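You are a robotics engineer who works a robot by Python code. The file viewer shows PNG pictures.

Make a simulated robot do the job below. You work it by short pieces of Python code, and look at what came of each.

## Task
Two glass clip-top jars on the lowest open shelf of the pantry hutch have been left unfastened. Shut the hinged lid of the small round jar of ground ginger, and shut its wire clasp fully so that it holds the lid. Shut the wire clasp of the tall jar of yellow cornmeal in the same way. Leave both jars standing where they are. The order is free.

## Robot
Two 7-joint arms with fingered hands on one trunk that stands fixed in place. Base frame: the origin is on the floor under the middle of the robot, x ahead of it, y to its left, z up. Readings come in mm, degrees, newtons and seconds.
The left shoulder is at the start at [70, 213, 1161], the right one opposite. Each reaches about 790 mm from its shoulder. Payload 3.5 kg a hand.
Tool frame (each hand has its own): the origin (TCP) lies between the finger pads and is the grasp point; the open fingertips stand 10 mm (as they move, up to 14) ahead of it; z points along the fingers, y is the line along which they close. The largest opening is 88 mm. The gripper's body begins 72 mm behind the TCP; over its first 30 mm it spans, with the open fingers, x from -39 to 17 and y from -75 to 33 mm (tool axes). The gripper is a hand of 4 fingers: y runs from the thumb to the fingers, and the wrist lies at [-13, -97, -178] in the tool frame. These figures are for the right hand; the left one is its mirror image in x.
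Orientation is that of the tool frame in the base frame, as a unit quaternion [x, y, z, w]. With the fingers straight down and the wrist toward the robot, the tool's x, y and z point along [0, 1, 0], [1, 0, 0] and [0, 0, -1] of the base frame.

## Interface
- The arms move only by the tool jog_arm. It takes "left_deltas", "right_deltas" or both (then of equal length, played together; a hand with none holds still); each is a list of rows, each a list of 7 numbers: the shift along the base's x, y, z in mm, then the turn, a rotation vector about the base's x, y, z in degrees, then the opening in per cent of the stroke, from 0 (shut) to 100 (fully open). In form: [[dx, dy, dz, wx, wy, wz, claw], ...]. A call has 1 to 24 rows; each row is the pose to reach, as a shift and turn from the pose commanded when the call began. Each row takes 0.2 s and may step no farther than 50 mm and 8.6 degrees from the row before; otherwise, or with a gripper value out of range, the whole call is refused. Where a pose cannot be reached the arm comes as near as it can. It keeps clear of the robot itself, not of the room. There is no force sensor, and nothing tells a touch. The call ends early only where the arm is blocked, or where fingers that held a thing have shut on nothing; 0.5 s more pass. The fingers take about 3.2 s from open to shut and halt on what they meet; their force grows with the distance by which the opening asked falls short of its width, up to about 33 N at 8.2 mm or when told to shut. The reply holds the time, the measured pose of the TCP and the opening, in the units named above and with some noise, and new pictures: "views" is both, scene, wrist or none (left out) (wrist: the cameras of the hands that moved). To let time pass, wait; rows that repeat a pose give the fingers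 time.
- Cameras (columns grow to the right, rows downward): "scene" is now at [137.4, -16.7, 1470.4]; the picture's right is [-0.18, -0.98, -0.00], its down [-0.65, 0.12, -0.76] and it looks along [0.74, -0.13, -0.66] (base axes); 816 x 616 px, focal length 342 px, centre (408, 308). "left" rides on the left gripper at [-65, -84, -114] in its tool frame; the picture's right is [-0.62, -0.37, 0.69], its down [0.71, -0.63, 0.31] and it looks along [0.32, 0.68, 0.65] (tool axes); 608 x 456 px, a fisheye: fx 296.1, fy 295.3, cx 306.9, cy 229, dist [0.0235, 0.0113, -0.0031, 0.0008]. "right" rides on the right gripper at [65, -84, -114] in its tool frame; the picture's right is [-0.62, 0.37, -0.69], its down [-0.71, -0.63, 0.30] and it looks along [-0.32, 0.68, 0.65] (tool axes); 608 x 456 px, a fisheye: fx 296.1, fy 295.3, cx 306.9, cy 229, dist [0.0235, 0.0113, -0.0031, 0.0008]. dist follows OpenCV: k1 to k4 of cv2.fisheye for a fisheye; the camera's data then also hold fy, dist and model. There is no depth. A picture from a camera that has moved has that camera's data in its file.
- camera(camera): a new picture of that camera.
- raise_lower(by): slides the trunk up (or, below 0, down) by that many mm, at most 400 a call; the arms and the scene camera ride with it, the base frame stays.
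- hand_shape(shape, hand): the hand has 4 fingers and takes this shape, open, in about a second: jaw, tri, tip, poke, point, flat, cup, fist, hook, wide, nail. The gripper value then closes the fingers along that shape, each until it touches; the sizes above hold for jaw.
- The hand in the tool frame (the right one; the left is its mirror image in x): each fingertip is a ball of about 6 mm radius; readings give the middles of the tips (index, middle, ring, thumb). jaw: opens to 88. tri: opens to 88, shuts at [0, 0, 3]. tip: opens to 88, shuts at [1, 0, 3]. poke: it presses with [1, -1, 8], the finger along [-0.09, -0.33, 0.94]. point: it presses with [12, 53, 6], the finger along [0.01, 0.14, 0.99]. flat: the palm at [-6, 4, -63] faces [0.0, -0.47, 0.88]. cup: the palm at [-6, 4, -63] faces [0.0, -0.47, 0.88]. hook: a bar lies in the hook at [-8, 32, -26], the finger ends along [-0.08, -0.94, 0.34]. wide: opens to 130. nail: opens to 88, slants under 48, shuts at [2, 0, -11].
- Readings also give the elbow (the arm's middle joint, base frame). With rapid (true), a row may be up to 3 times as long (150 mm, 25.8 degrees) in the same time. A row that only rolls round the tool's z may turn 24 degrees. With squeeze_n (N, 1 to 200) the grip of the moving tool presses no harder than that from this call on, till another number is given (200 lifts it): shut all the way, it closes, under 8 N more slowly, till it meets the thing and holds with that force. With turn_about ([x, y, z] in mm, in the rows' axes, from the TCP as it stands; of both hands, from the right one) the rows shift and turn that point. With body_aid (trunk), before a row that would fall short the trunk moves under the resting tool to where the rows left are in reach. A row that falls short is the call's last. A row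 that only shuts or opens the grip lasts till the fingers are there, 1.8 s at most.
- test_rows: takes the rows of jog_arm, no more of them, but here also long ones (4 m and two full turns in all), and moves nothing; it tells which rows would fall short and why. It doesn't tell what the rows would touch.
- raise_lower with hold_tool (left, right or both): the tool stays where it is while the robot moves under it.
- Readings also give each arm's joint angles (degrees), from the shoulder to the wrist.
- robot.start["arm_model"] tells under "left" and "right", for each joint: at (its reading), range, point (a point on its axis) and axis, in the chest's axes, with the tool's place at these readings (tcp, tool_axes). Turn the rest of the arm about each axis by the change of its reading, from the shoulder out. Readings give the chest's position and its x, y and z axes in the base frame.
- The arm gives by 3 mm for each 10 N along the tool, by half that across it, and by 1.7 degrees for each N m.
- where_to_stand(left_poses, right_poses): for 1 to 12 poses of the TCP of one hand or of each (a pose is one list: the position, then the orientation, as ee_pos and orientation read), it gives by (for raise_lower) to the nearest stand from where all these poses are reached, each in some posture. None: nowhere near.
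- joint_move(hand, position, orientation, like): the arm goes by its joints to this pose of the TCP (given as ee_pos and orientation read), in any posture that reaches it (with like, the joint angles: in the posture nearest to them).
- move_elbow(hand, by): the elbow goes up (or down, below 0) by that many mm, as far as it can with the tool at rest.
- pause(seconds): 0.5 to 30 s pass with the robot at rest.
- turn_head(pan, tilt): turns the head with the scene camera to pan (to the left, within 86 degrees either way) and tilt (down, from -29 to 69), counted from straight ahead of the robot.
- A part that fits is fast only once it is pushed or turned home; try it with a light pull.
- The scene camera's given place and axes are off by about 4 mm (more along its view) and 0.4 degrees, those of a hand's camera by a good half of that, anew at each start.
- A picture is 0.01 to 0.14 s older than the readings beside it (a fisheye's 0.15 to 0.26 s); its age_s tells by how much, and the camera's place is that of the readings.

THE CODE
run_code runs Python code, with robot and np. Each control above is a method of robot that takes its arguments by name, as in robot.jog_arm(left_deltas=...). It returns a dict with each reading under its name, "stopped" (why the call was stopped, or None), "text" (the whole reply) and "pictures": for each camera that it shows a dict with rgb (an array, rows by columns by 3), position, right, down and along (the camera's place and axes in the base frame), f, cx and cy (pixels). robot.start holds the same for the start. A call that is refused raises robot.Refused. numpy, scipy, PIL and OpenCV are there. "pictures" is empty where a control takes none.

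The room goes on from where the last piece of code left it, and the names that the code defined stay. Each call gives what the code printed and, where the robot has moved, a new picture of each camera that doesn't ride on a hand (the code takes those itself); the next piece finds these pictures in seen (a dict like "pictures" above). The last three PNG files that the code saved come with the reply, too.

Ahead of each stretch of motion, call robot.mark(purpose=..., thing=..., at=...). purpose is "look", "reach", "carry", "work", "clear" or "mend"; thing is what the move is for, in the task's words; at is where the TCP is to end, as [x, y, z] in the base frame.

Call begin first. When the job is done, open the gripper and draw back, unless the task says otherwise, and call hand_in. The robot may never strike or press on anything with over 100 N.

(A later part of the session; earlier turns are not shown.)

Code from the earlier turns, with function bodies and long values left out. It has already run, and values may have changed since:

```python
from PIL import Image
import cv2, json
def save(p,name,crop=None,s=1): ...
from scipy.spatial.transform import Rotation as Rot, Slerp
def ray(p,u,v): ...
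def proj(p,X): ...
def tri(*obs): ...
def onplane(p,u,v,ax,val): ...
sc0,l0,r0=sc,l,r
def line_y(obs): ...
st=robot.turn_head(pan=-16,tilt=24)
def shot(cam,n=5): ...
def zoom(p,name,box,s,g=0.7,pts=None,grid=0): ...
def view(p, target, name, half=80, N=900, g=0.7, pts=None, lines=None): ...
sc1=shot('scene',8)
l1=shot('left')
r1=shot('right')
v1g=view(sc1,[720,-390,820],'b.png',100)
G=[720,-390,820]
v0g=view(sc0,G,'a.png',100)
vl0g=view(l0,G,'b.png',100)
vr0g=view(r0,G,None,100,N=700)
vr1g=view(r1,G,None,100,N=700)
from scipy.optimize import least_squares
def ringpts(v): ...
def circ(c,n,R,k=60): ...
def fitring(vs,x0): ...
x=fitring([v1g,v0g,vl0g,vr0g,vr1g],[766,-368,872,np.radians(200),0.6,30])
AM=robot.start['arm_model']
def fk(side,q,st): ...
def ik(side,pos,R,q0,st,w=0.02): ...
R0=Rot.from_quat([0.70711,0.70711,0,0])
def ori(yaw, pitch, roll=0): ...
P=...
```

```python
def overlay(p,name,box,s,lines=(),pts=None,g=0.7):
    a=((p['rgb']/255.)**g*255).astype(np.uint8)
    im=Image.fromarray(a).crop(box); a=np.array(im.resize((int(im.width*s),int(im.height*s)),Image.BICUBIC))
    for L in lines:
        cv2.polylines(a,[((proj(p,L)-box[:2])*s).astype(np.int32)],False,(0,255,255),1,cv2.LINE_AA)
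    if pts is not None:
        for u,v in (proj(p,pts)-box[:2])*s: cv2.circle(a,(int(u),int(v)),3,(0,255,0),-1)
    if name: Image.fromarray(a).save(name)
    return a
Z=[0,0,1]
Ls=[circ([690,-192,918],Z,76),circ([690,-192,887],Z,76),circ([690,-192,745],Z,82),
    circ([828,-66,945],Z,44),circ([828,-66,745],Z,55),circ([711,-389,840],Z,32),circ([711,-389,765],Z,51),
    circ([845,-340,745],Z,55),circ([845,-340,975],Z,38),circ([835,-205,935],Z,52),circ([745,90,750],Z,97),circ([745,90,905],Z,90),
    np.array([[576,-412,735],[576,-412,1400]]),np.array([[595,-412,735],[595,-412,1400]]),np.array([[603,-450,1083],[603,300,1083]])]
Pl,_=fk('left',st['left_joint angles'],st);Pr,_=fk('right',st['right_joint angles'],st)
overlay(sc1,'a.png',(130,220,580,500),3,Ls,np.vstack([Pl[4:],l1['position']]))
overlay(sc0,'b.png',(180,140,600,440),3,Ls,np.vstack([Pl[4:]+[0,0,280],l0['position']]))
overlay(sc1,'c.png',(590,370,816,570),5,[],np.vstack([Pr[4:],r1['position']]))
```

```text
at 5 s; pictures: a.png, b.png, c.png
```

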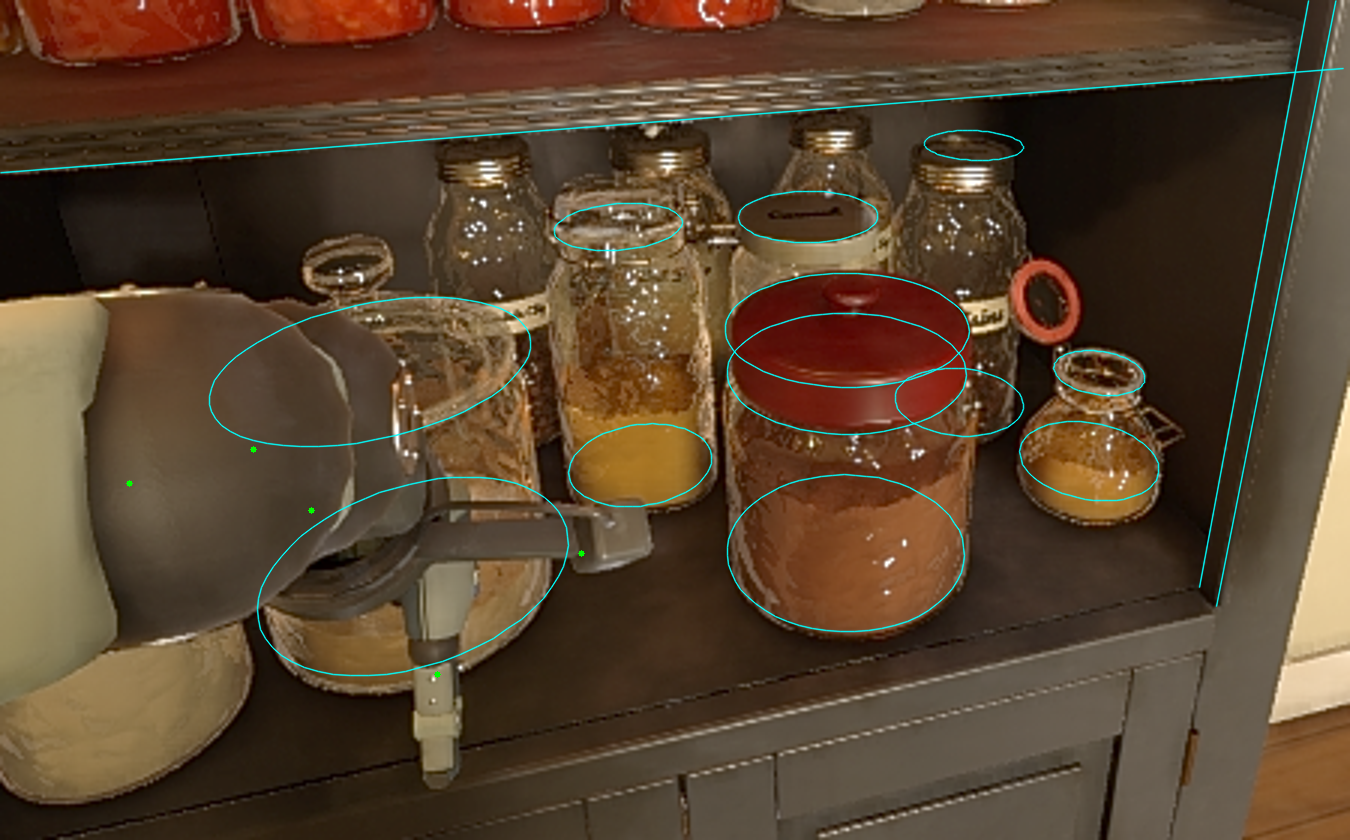

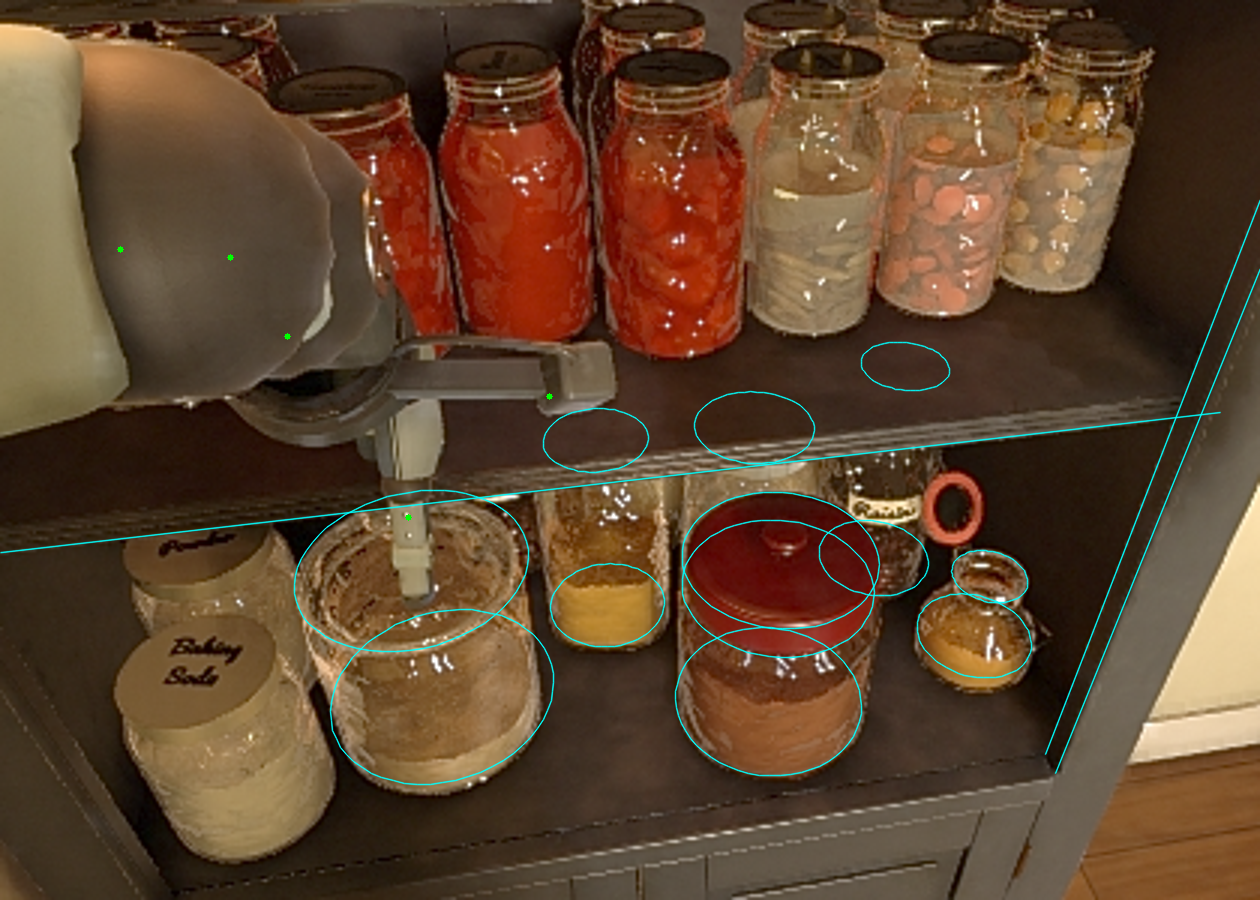

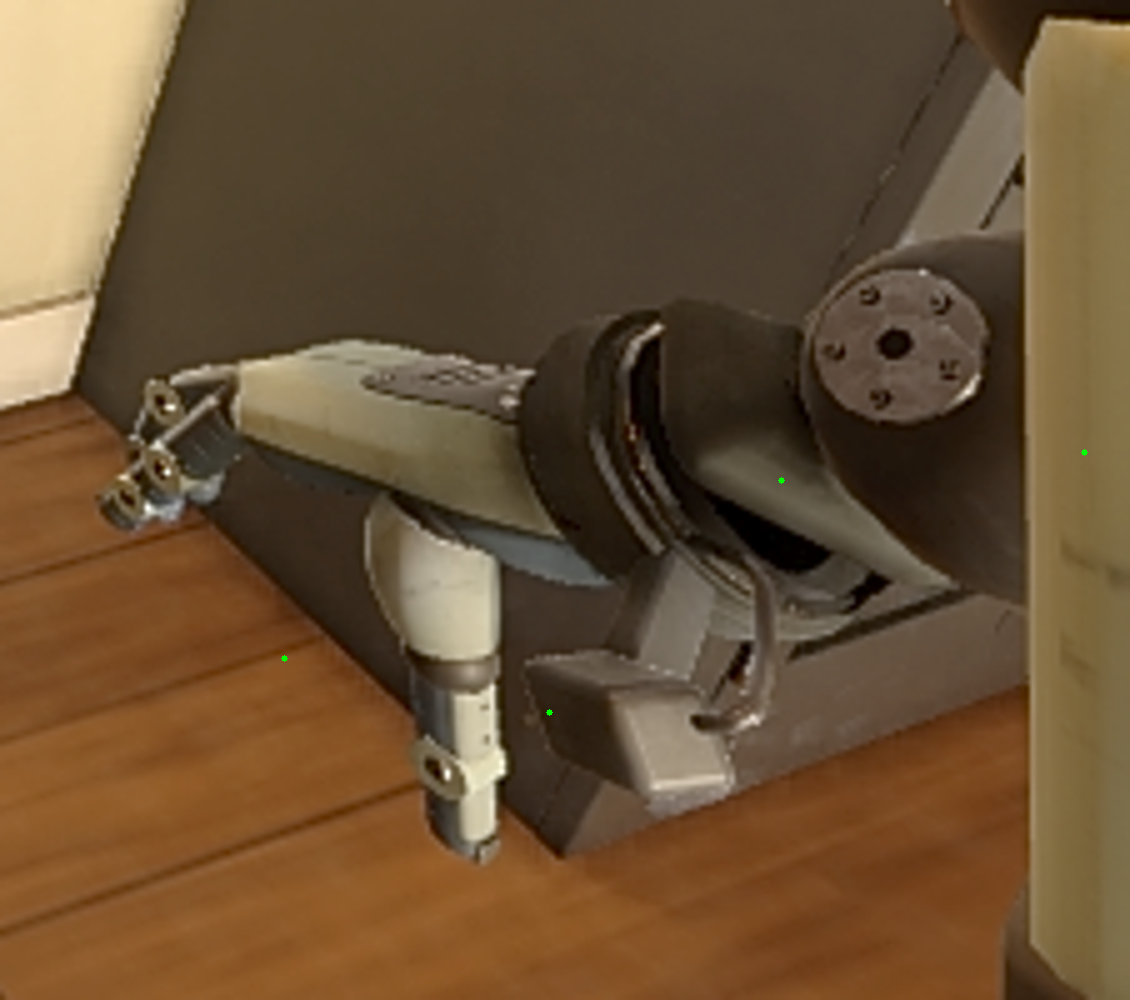

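```python
CMD={s:[np.array(st[s+'_ee_pos'],float),Rot.from_quat(st[s+'_orientation']),100.] for s in ['left','right']}
def meas(side,n=6):
    rs=[robot.camera(camera=side) for i in range(n)]
    if side+'_ee_pos' in rs[0]:
        return np.mean([r[side+'_ee_pos'] for r in rs],0),Rot.from_quat([r[side+'_orientation'] for r in rs]).mean()
    return None
print(meas('right'))
def mkrows(side,wps,step=35,astep=7,ease=True,n=None):
    # wps: list of (pos,R,claw); smooth polyline
    p0,Rz,c0=CMD[side]
    W=[(p0,Rz,c0)]
    for w in wps:
        W.append((np.array(w[0],float),w[1] if w[1] is not None else W[-1][1],w[2] if len(w)>2 and w[2] is not None else W[-1][2]))
    L=[max(np.linalg.norm(b[0]-a[0])/step,np.degrees((b[1]*a[1].inv()).magnitude())/astep,1e-3) for a,b in zip(W,W[1:])]
    S=np.r_[0,np.cumsum(L)]
    if n is None: n=max(1,int(np.ceil(S[-1]*(1.2 if ease else 1))))
    t=np.arange(1,n+1)/n
    if ease: t=0.6*t+0.4*(3*t**2-2*t**3)
    sl=Slerp(S,Rot.concatenate([w[1] for w in W]));rows=[];poses=[]
    for s in np.minimum(t*S[-1],S[-1]):
        p=np.array([np.interp(s,S,[w[0][k] for w in W]) for k in range(3)]);R=sl(s);c=float(np.interp(s,S,[w[2] for w in W]))
        rows.append([float(v) for v in np.r_[p-p0,(R*Rz.inv()).as_rotvec(degrees=True),c]]);poses.append((p,R,c))
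    return rows,poses
def report(side):
    p=np.array(st[side+'_ee_pos']);R=Rot.from_quat(st[side+'_orientation'])
    print('stopped:',st['stopped'],'| pos',p,'err',p-CMD[side][0],'rot err',(R*CMD[side][1].inv()).as_rotvec(degrees=True),'w',st[side+'_width'],'\n tips',st[side+'_fingertips'],'q',st[side+'_joint angles'],'chest',st['chest position'])
def go(side,wps,step=35,astep=7,ease=True,n=None,**kw):
    global st
    rows,poses=mkrows(side,wps,step,astep,ease,n)
    st=robot.jog_arm(**{side+'_deltas':rows},**kw)
    CMD[side]=list(poses[-1]); report(side)
    if st['stopped']:
        print(st['text']); CMD[side][0]=np.array(st[side+'_ee_pos']);CMD[side][1]=Rot.from_quat(st[side+'_orientation'])
    return st
wps=[([480,-355,850],ori(-8,32,8)),([610,-352,890],ori(-14,22,15))]
rows,poses=mkrows('right',wps)
print(robot.test_rows(right_deltas=rows)['text'])
robot.mark(purpose='reach',thing='hinged lid of the ginger jar',at=[610,-352,890])
st=robot.hand_shape(shape='hook',hand='right');report('right')
go('right',wps)
r2=shot('right');save(r2,'a.png',s=2)
v2g=view(r2,[700,-395,825],'b.png',75)
```

```text
None
every row is in reach
right fingertips at the last pose, as now bent (base frame): [[650.0, -367.0, 913.0], [647.0, -380.0, 909.0], [640.0, -393.0, 908.0], [571.0, -331.0, 864.0]]
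stopped: None | pos [ 362.1 -429.6  781.7] err [ 0.  -0.1 -0.1] rot err [0. 0. 0.] w 40.0 
 tips [[6.8, 29.0, -13.1], [-9.0, 33.1, -6.8], [-24.5, 28.0, -12.8], [42.0, 41.2, -36.2]] q [157.1, 3.5, -68.9, 126.5, -54.3, -11.6, -38.0] chest [1.7, -1.0, 880.6]
stopped: None | pos [ 608.9 -352.3  889.2] err [-1.1 -0.3 -0.8] rot err [ 0.02 -0.03 -0.16] w 40.0 
 tips [[7.9, 28.0, -13.8], [-8.8, 31.4, -7.9], [-24.1, 26.8, -12.6], [41.1, 40.0, -34.8]] q [149.0, -14.6, -42.2, 106.7, -29.1, 19.2, 28.5] chest [2.5, -1.2, 880.3]
at 10 s; pictures: scene, a.png, b.png
```

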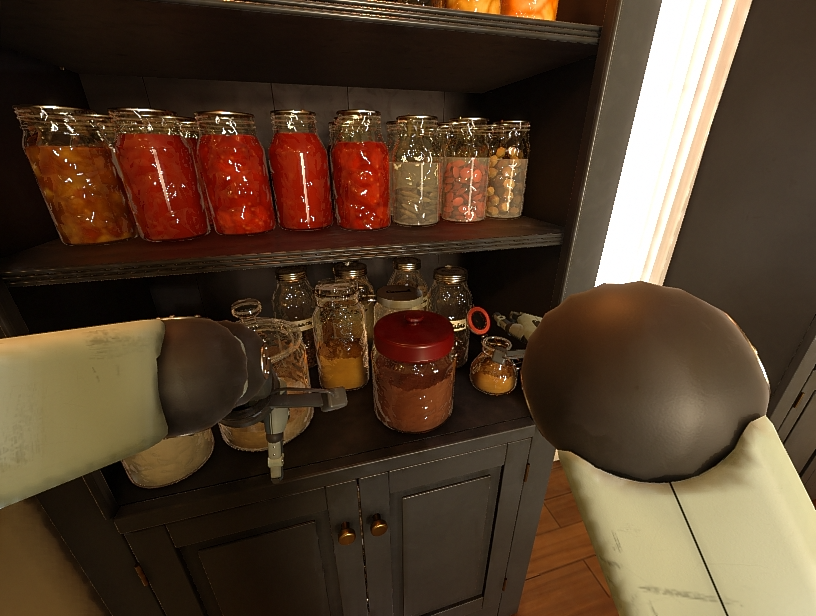

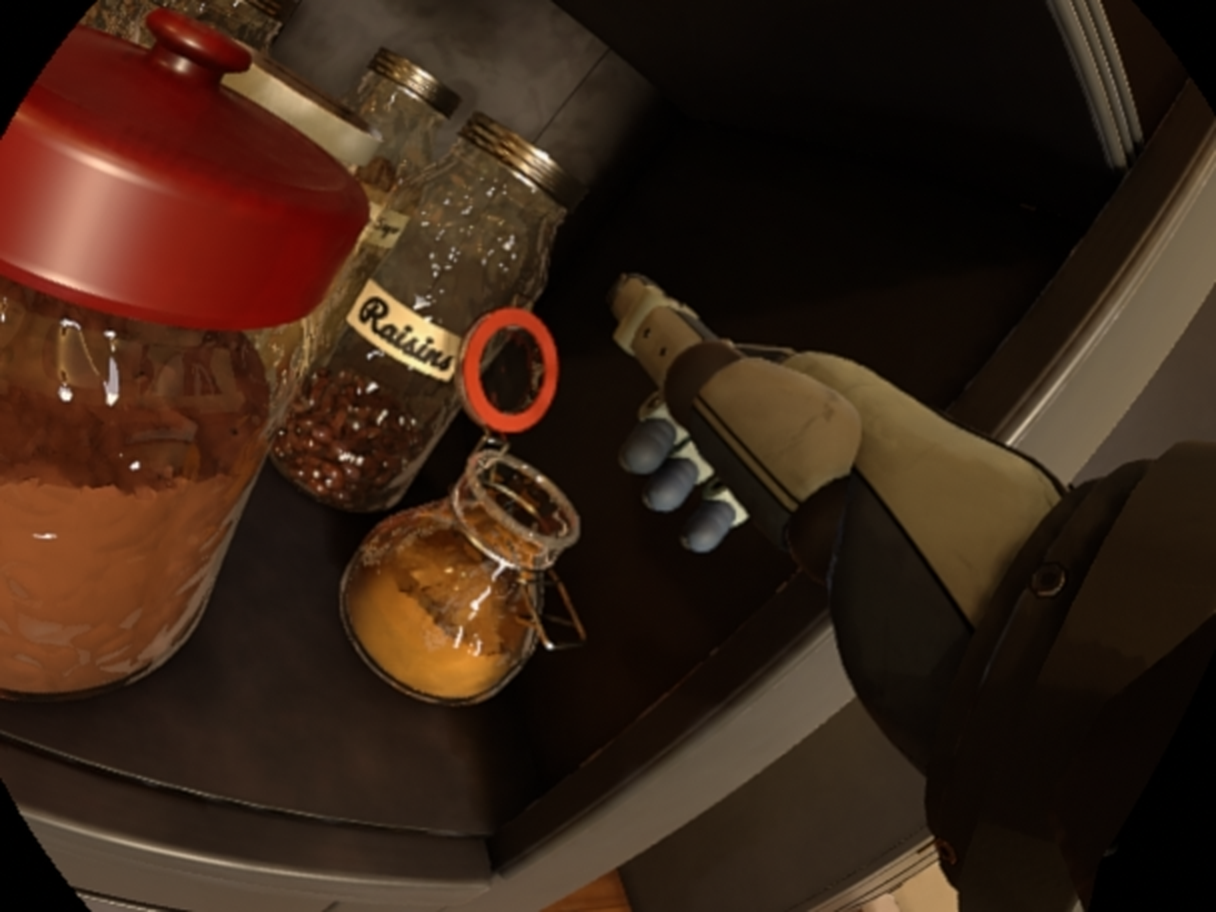

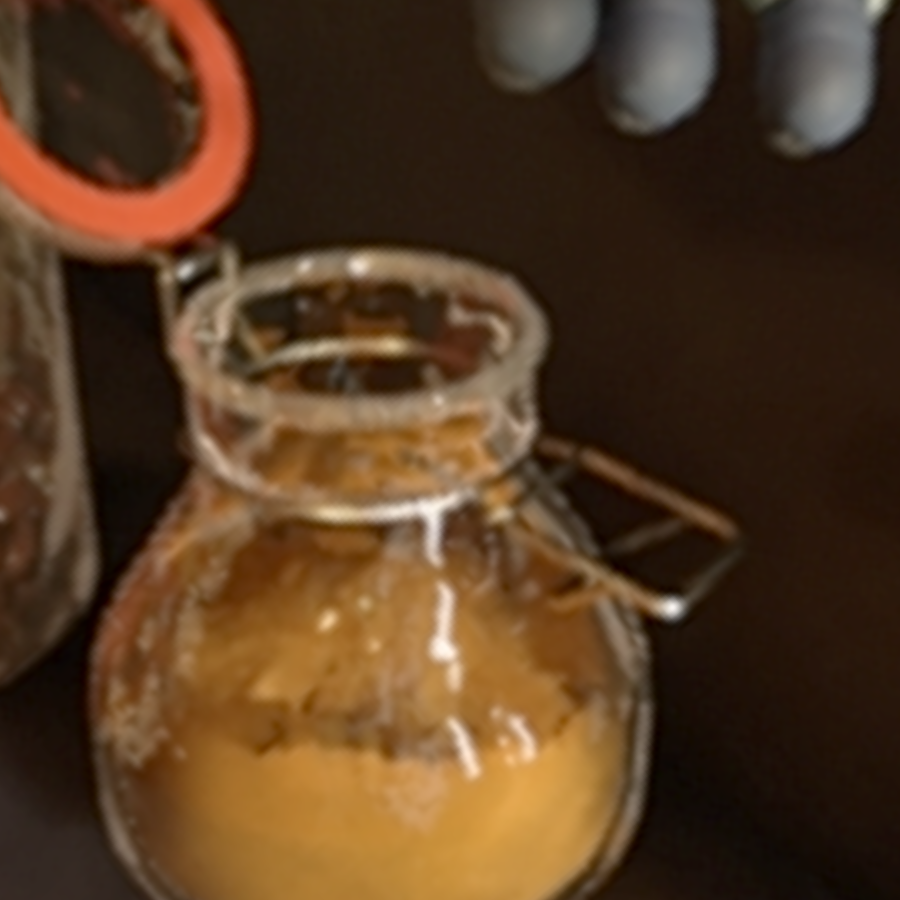

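```python
def shot(cam,n=6):
    ps=[robot.camera(camera=cam)['pictures'][cam] for i in range(n)]
    p=dict(ps[-1]); p['fl']=np.mean([q['rgb'].astype(np.float32) for q in ps],0); p['rgb']=p['fl'].round().astype(np.uint8)
    for k in ['position','right','down','along']:
        p[k]=np.mean([q[k] for q in ps],0)
    return p
def sharp(p,sig=0.8,it=12):
    a=(p['fl']/255.)**1.0+0.01; e=a.copy()
    for i in range(it):
        e*=cv2.GaussianBlur(a/(cv2.GaussianBlur(e,(0,0),sig)+1e-6),(0,0),sig)
    q=dict(p);q['rgb']=(np.clip(e-0.01,0,1)*255).round().astype(np.uint8);return q
r2=shot('right',20)
v2c=view(sharp(r2),[675,-405,812],'a.png',38,g=0.55)
v2l=view(sharp(r2),[767,-369,871],'b.png',55,g=0.55)
v1cl=view(sc1,[675,-405,812],'c.png',45,g=0.55)
print(r2['position'])
```

```text
[ 505.2 -260.7  960.1]
at 10 s; pictures: a.png, b.png, c.png
```

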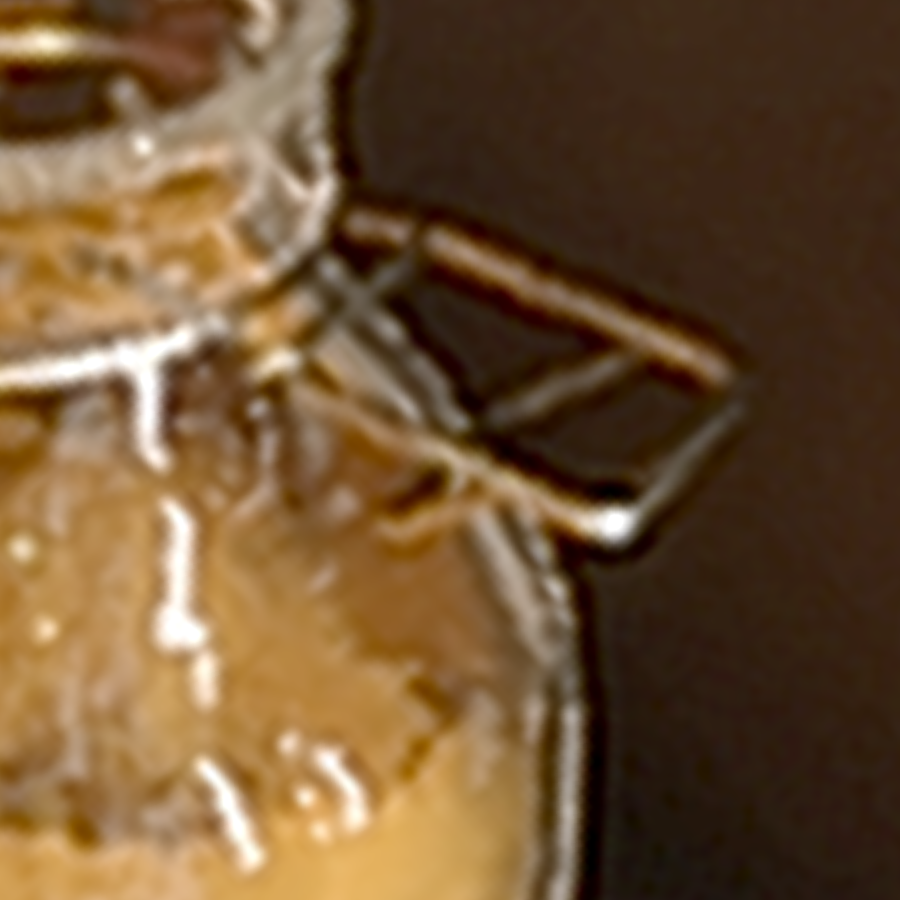

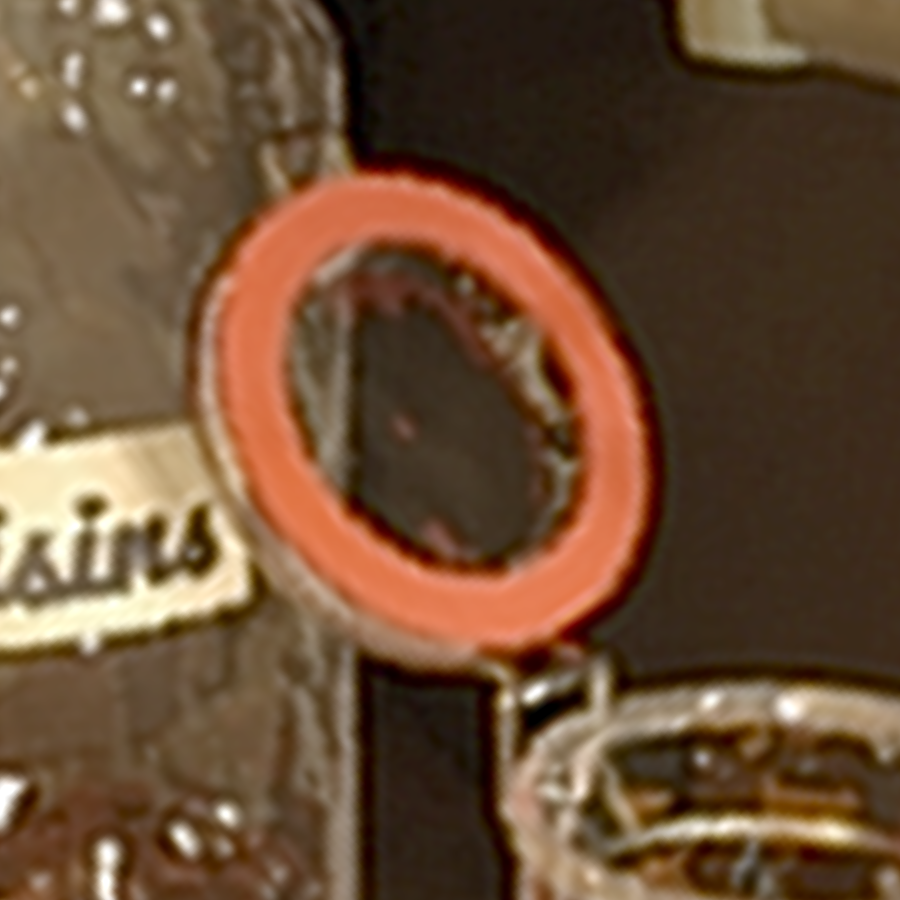

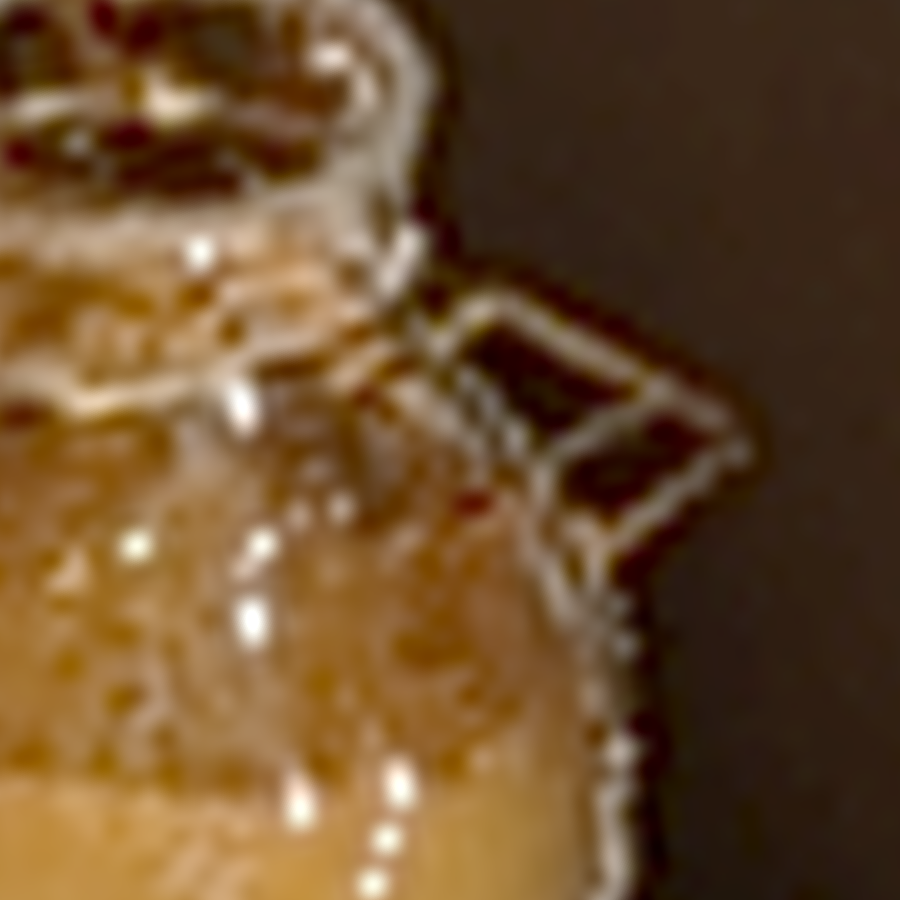

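```python
print('far corner',tri((v2c,752,395),(v1cl,752,440),(v0g,752,572),(vl0g,775,523)))
print('near corner',tri((v2c,618,532),(v1cl,597,556),(v0g,697,640),(vl0g,740,597)))
print('far root',tri((v2c,425,238),(v1cl,495,298),(vl0g,630,470)))
print('mouth',tri((v2g,362,335),(v1g,476,385),(v0g,478,408),(vl0g,468,412),(vr0g,348,310),(vr1g,342,288)))
print('mouth R only',tri((v2g,362,335),(vr0g,348,310),(vr1g,342,288)))
print('ring R only',tri((v2l,435,410),(vr0g,267,106),(vr1g,270,168)))
print('hinge R only',tri((v2l,555,680),(vr0g,295,230),(vr1g,285,262)))
print('catch',tri((v2l,297,133),(vr1g,240,60)))
def fitring(vs,x0):
    rs=[[ray(v,*q) for q in ringpts(v)] for v in vs]
    def res(x):
        n=np.array([np.cos(x[4])*np.cos(x[3]),np.cos(x[4])*np.sin(x[3]),np.sin(x[4])]);out=[]
        for i,R in enumerate(rs):
            c=x[:3]+x[6+2*i]*vs[i]['right']+x[7+2*i]*vs[i]['down']
            for o,d in R:
                P=o+d*((c-o)@n)/(d@n);out.append(np.linalg.norm(P-c)-x[5])
        return np.r_[out,x[6:]*3]
    s=least_squares(res,np.r_[x0,np.zeros(2*len(vs))]);return s.x
vs=[view(p,[767,-369,871],None,45) for p in [r0,r1,r2]]
x=fitring(vs,[766,-368,872,np.radians(200),0.6,30]);print(x[:3],np.degrees(x[3:5]),x[5],x[6:])
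# raisin jar
vr=[view(p,[845,-335,860],None,150,N=600) for p in [r0,r2,sc1]]
Image.fromarray(np.hstack([v['rgb'] for v in vr])).save('a.png')
Image.fromarray(np.hstack([v['rgb'] for v in vs])).resize((1500,500)).save('b.png')
overlay(r2,'c.png',(0,0,608,456),2,Ls+[np.array([[600,y,735],[1000,y,735]])*1.0 for y in []]+[np.linspace([600,-455,735],[1000,-455,735],20),np.linspace([600,-455,1083],[1000,-455,1083],20),np.linspace([595,-412,735],[595,-412,1083],20)],g=0.4)
```

```text
far corner (array([ 655.55, -425.  ,  815.98]), [3.5, 2.4, 1.4, 3.2])
near corner (array([ 648.38, -402.95,  814.72]), [4.1, 0.8, 3.3, 3.1])
far root (array([ 684.76, -412.7 ,  822.56]), [3.0, 3.9, 3.3])
mouth (array([ 711.53, -388.49,  840.47]), [3.7, 2.5, 2.8, 2.6, 0.6, 1.9])
mouth R only (array([ 715.98, -388.48,  839.28]), [2.2, 1.5, 1.3])
ring R only (array([ 772.23, -368.77,  871.25]), [3.3, 1.2, 2.3])
hinge R only (array([ 748.15, -374.29,  844.  ]), [2.9, 1.8, 2.8])
catch (array([ 797.28, -359.53,  904.16]), [1.7, 1.7])
[ 762.18 -368.04  874.88] [201.37  36.61] 28.202252216386828 [ 0.54 -1.13 -0.    4.09 -0.61 -1.95]
at 10 s; pictures: a.png, b.png, c.png
```

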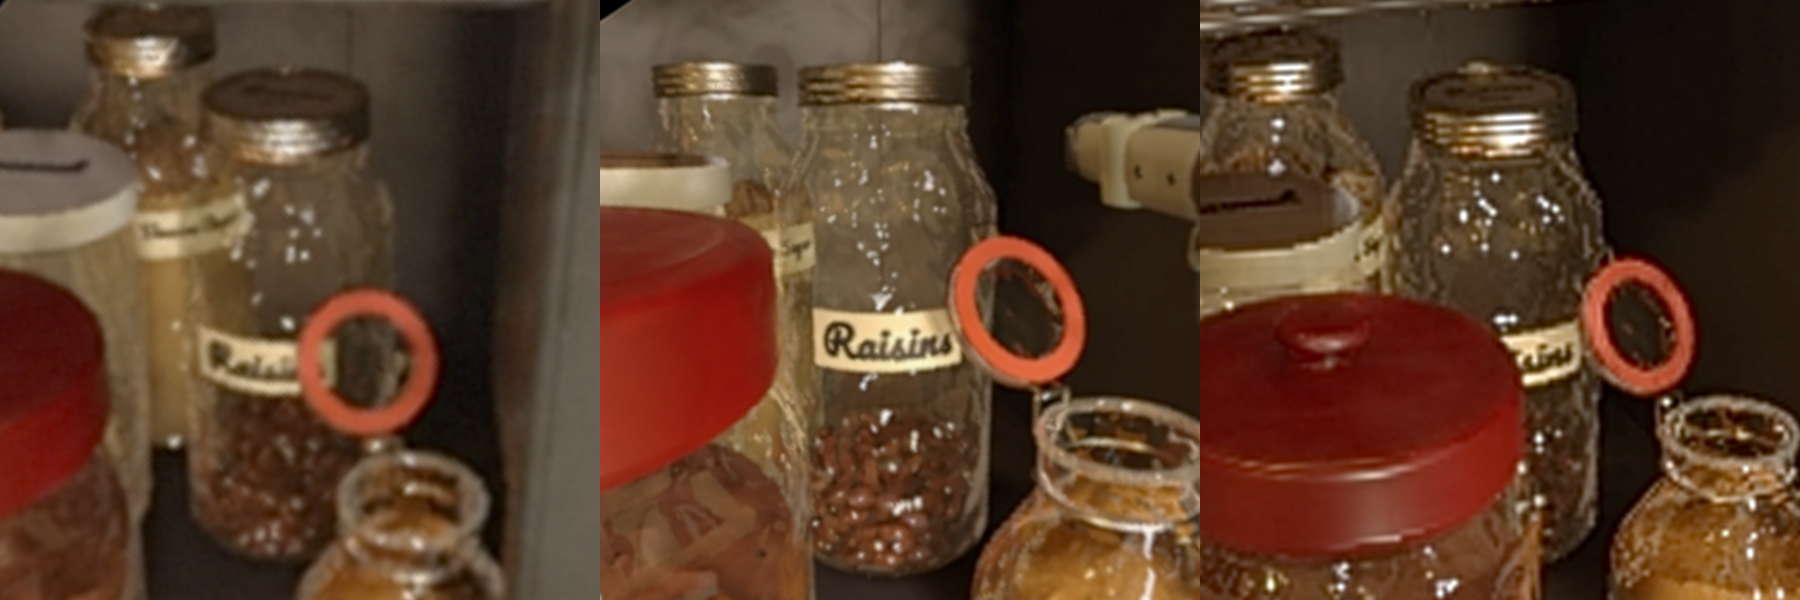

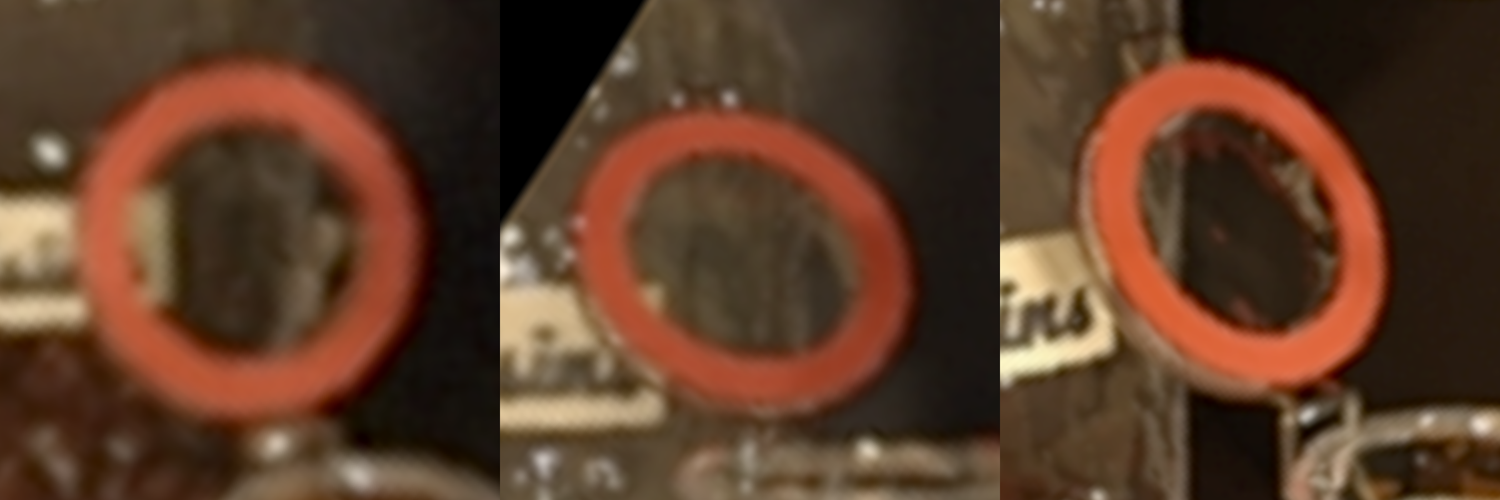

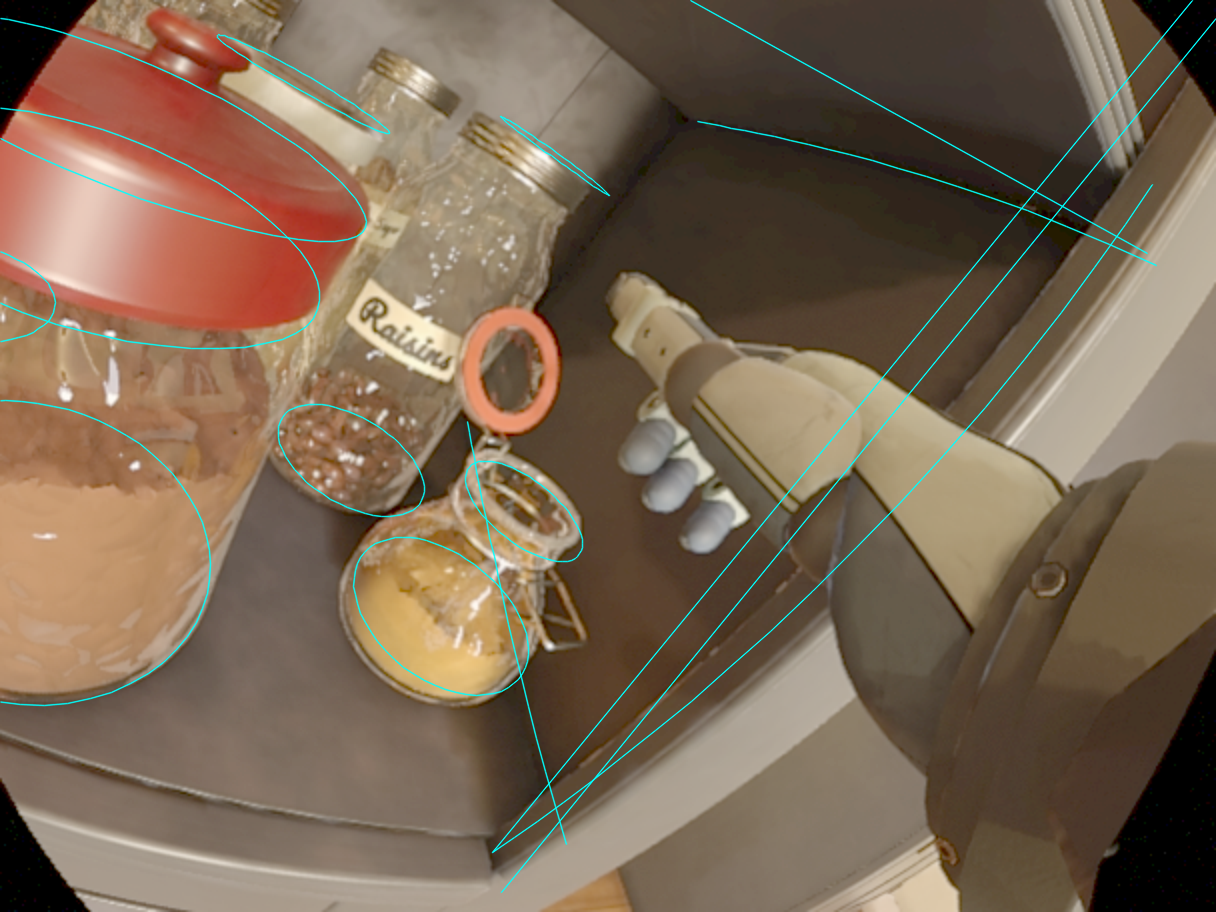

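```python
CAMT={'right':(np.array([65,-84,-114.]),),'left':(np.array([-65,-84,-114.]),)}
def toolpose(st,side): return np.array(st[side+'_ee_pos']),Rot.from_quat(st[side+'_orientation'])
def ballc(p,c,r): return circ(c,np.array(c)-p['position'],r,30)
pT,RT=toolpose(st,'right')
print(RT.inv().apply(r2['position']-pT),RT.inv().apply([r2['right'],r2['down'],r2['along']]))
tipsH=np.array([[7.35,28.5,-13.45],[-8.9,32.25,-7.35],[-24.3,27.4,-12.7],[41.5,40.6,-35.5]])
tw=RT.apply(tipsH)+pT
sc2=shot('scene',6)
a=overlay(r2,None,(270,110,470,310),4,[ballc(r2,t,6) for t in tw],g=0.5)
b=overlay(sc2,None,(480,295,560,375),10,[ballc(sc2,t,6) for t in tw],g=0.5)
Image.fromarray(np.hstack([a,b])).save('a.png')
feat={'knobR':[563,-87,574],'knobL':[562,-27,574],'corner':[576,-410,735],'red':[691,-192,938],'label':[797,-302,852]}
cams={'sc0':sc0,'sc1':sc1,'l0':l0,'l1':l1,'r0':r0,'r1':r1,'r2':r2}
VV={}
rowsI=[]
for f,X in feat.items():
    row=[]
    for c,p in cams.items():
        v=view(p,X,None,35,N=220,g=0.6);VV[f,c]=v;im=v['rgb'].copy();cv2.drawMarker(im,(110,110),(0,255,0),cv2.MARKER_CROSS,8);cv2.putText(im,c,(2,14),0,0.5,(255,255,255));row.append(im)
    rowsI.append(np.hstack(row))
Image.fromarray(np.vstack(rowsI)).save('b.png')
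```

```text
[  66.42  -82.9  -113.52] [[-0.62  0.37 -0.69]
 [-0.72 -0.63  0.3 ]
 [-0.32  0.68  0.66]]
at 10 s; pictures: a.png, b.png
```

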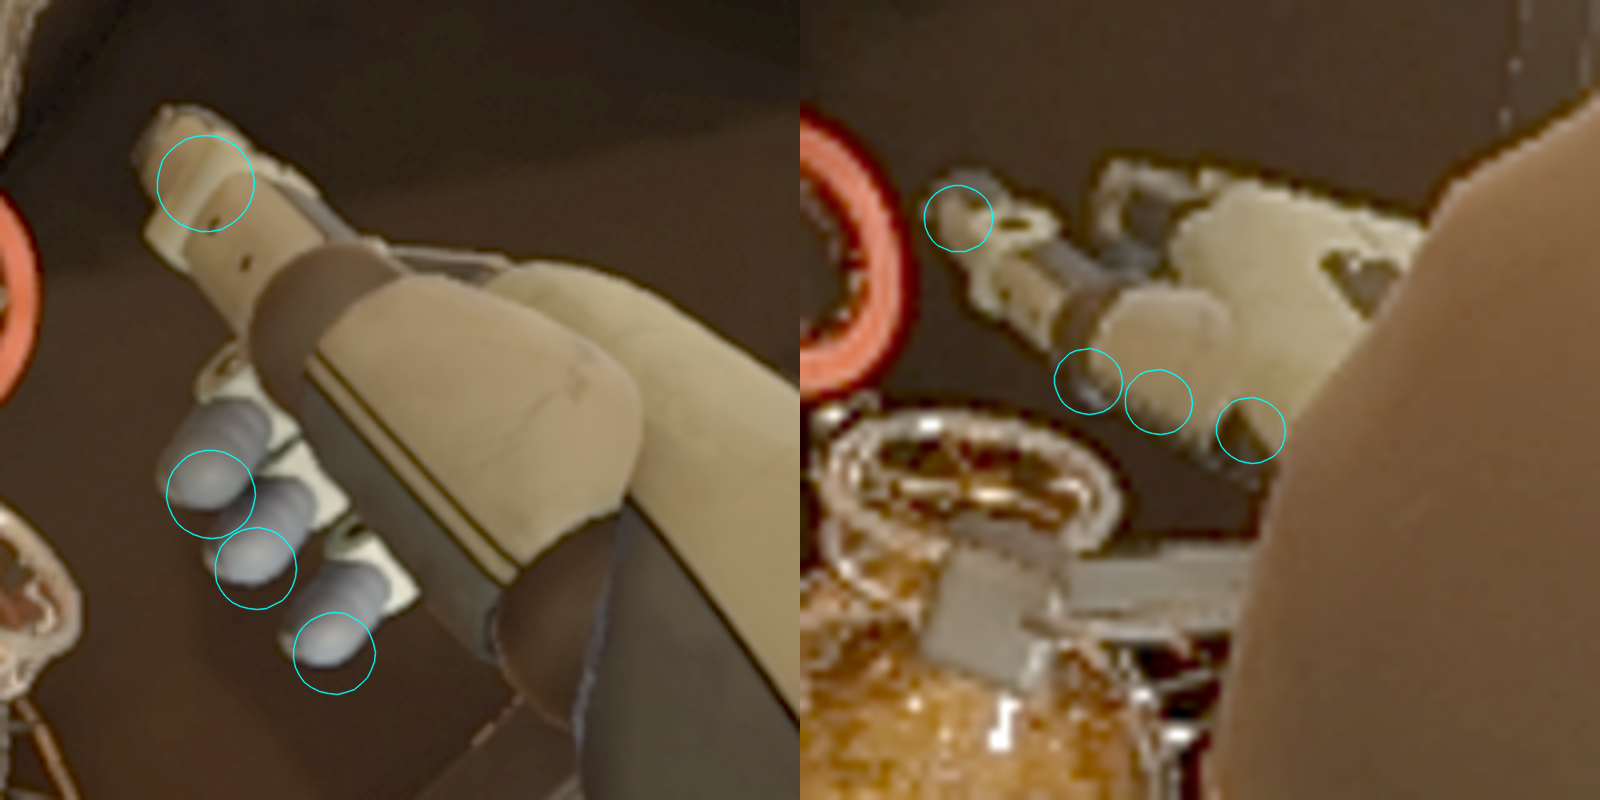

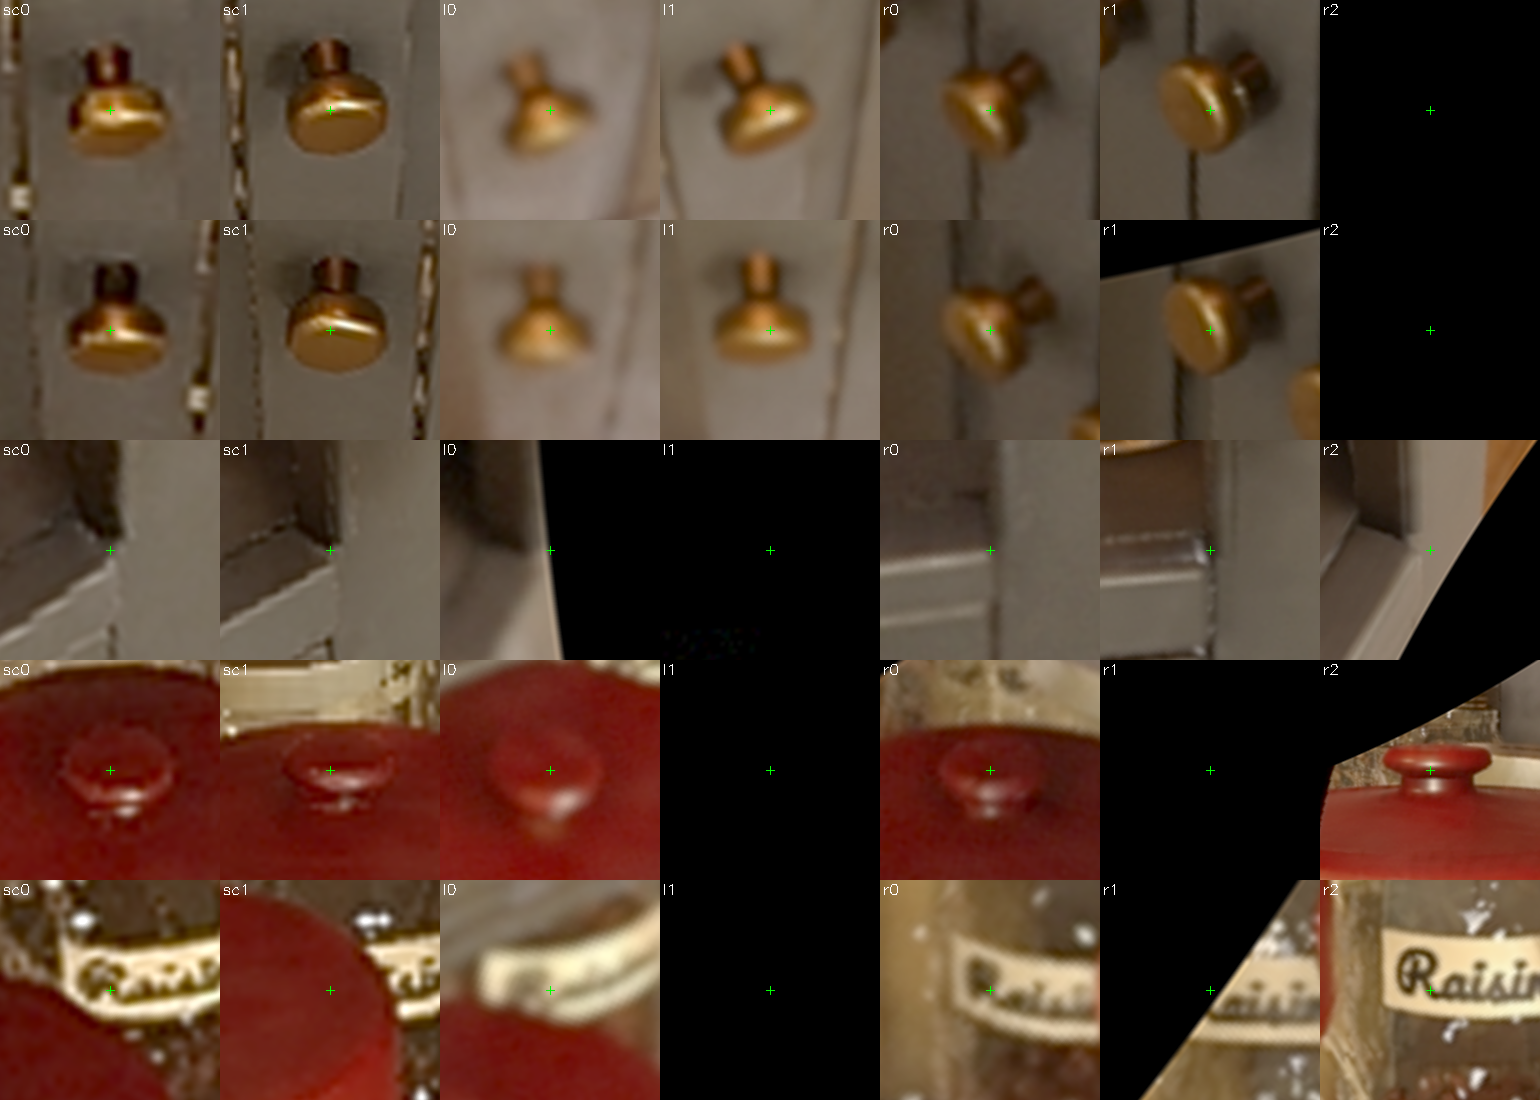

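```python
OBS=[]  # (feature, shotname, world ray dir, sigma px-equivalent mm)
def add(f,c,v,u,w,sig=1.): OBS.append((f,c,ray(v,u,w)[1],sig))
cl=list(cams)
def addg(f,c,U,V,sig=1.):
    add(f,c,VV[f,c],U-220*cl.index(c),V-220*list(feat).index(f),sig)
for c,U,V in [('sc0',118,124),('sc1',337,116),('l0',549,124),('l1',768,121),('r0',982,113),('r1',1200,105)]: addg('knobR',c,U,V)
for c,U,V in [('sc0',117,342),('sc1',336,334),('l0',543,339),('l1',763,334),('r0',984,333),('r1',1205,325)]: addg('knobL',c,U,V)
for c,U,V in [('sc0',118,766),('sc1',340,761),('l0',547,768),('r0',993,767),('r2',1437,761)]: addg('red',c,U,V)
for c,U,V in [('sc0',112,560),('sc1',330,561),('r0',990,555),('r1',1203,574),('r2',1410,566)]: addg('corner',c,U,V,1.5)
for c,U,V in [('sc0',63,937),('l0',478,950),('r0',950,930),('r2',1384,928)]: addg('label',c,U,V,1.5)
for c,v,u,w in [('sc1',v1g,268,178),('sc0',v0g,263,183),('l0',vl0g,214,240),('r0',vr0g,267,106),('r1',vr1g,270,168),('r2',v2l,435,410)]: add('ring',c,v,u,w,0.7)
for c,v,u,w in [('r2',v2g,362,335),('sc1',v1g,476,385),('sc0',v0g,478,408),('l0',vl0g,468,412),('r0',vr0g,348,310),('r1',vr1g,342,290)]: add('mouth',c,v,u,w)
for c,v,u,w in [('r2',v2c,752,395),('sc1',v1cl,752,440),('sc0',v0g,752,572),('l0',vl0g,775,523)]: add('far',c,v,u,w)
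for c,v,u,w in [('r2',v2c,618,532),('sc1',v1cl,597,556),('sc0',v0g,697,640),('l0',vl0g,740,597)]: add('near',c,v,u,w,1.3)
for c,v,u,w in [('r2',v2c,425,238),('sc1',v1cl,495,298),('l0',vl0g,630,470)]: add('farroot',c,v,u,w,1.5)
for c,v,u,w in [('r2',v2l,555,680),('sc1',v1g,340,325),('sc0',v0g,340,330),('l0',vl0g,300,370),('r0',vr0g,295,230),('r1',vr1g,285,262)]: add('hinge',c,v,u,w,2)
for c,v,u,w in [('r0',vr[0],287,97),('r2',vr[1],285,67),('sc1',vr[2],293,95)]: add('raisin',c,v,u,w,1.5)
for c,v,u,w in [('r2',v2l,297,133),('r1',vr1g,240,62),('sc1',v1g,185,15)]: add('tongue',c,v,u,w,2)
KNOWN={}
for i,(U,V) in enumerate([(207,474),(253,549),(328,631),(186,155)]):
    KNOWN['tip%d'%i]=tw[i]; add('tip%d'%i,'r2',r2,270+U/4,110+V/4,1.5)
add('tip3','sc1',sc2,480+16.6,295+20.7,1.5)
def camtype(c): return c[0]
def bundle(verbose=True):
    fs=sorted({o[0] for o in OBS if o[0] not in KNOWN});cs=list(cams);ty=['s','l','r']
    X0=[]
    for f in fs:
        A=np.eye(3)*1e-6;b=np.zeros(3)
        for g,c,d,s in OBS:
            if g==f: M=np.eye(3)-np.outer(d,d);A+=M;b+=M@cams[c]['position']
        X0.append(np.linalg.solve(A,b))
    n=len(fs)
    def res(x):
        X=x[:3*n].reshape(-1,3);C=x[3*n:3*n+18].reshape(3,6);S=x[3*n+18:].reshape(-1,3);out=[];T={}
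        for j,c in enumerate(cs):
            p=cams[c];A=np.array([p['right'],p['down'],p['along']]).T;k=C[ty.index(c[0])]
            T[c]=(p['position']+A@k[:3]+S[j],Rot.from_rotvec(A@k[3:],degrees=True).as_matrix())
        for f,c,d,s in OBS:
            o,R=T[c];P=KNOWN[f] if f in KNOWN else X[fs.index(f)]
            out.append(np.cross(P-o,R@d)/s)
        return np.r_[np.concatenate(out),C[0]/[3,3,5,.3,.3,.3],C[1]/[1.7,1.7,2.5,.2,.2,.2],C[2]/[1.7,1.7,2.5,.2,.2,.2],S.ravel()/0.6]
    s=least_squares(res,np.r_[np.ravel(X0),np.zeros(18+3*len(cs))])
    global CAL,PT
    PT=dict(zip(fs,s.x[:3*n].reshape(-1,3)));CAL=dict(zip(ty,s.x[3*n:3*n+18].reshape(3,6)))
    if verbose:
        print('cost',s.cost,len(OBS));print(CAL)
        for f in fs: print(f,PT[f])
bundle()
def cal(p,t):
    q=dict(p);A=np.array([p['right'],p['down'],p['along']]).T;k=CAL[t];R=Rot.from_rotvec(A@k[3:],degrees=True)
    q['position']=p['position']+A@k[:3]
    for a in ['right','down','along']: q[a]=R.apply(p[a])
    return q
```

```text
cost 22.426510632863355 66
{'s': array([-1.06,  1.94, -0.04,  0.22, -0.08,  0.06]), 'l': array([-0.33, -0.7 , -2.18,  0.05, -0.01, -0.17]), 'r': array([ 0.74,  2.82, -2.  ,  0.14,  0.02,  0.21])}
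corner [ 580.52 -410.42  724.86]
far [ 655.88 -424.75  816.4 ]
farroot [ 688.27 -416.41  819.55]
hinge [ 747.45 -375.25  844.17]
knobL [558.99 -26.93 578.62]
knobR [558.56 -86.52 579.32]
label [ 814.3  -289.16  866.36]
mouth [ 713.45 -389.62  840.12]
near [ 648.8  -402.8   814.97]
raisin [ 844.09 -329.41  969.5 ]
red [ 692.5  -193.15  940.08]
ring [ 768.9  -369.96  872.72]
tongue [ 790.6  -361.13  905.35]
at 10 s; pictures: none, as the robot has not moved
```

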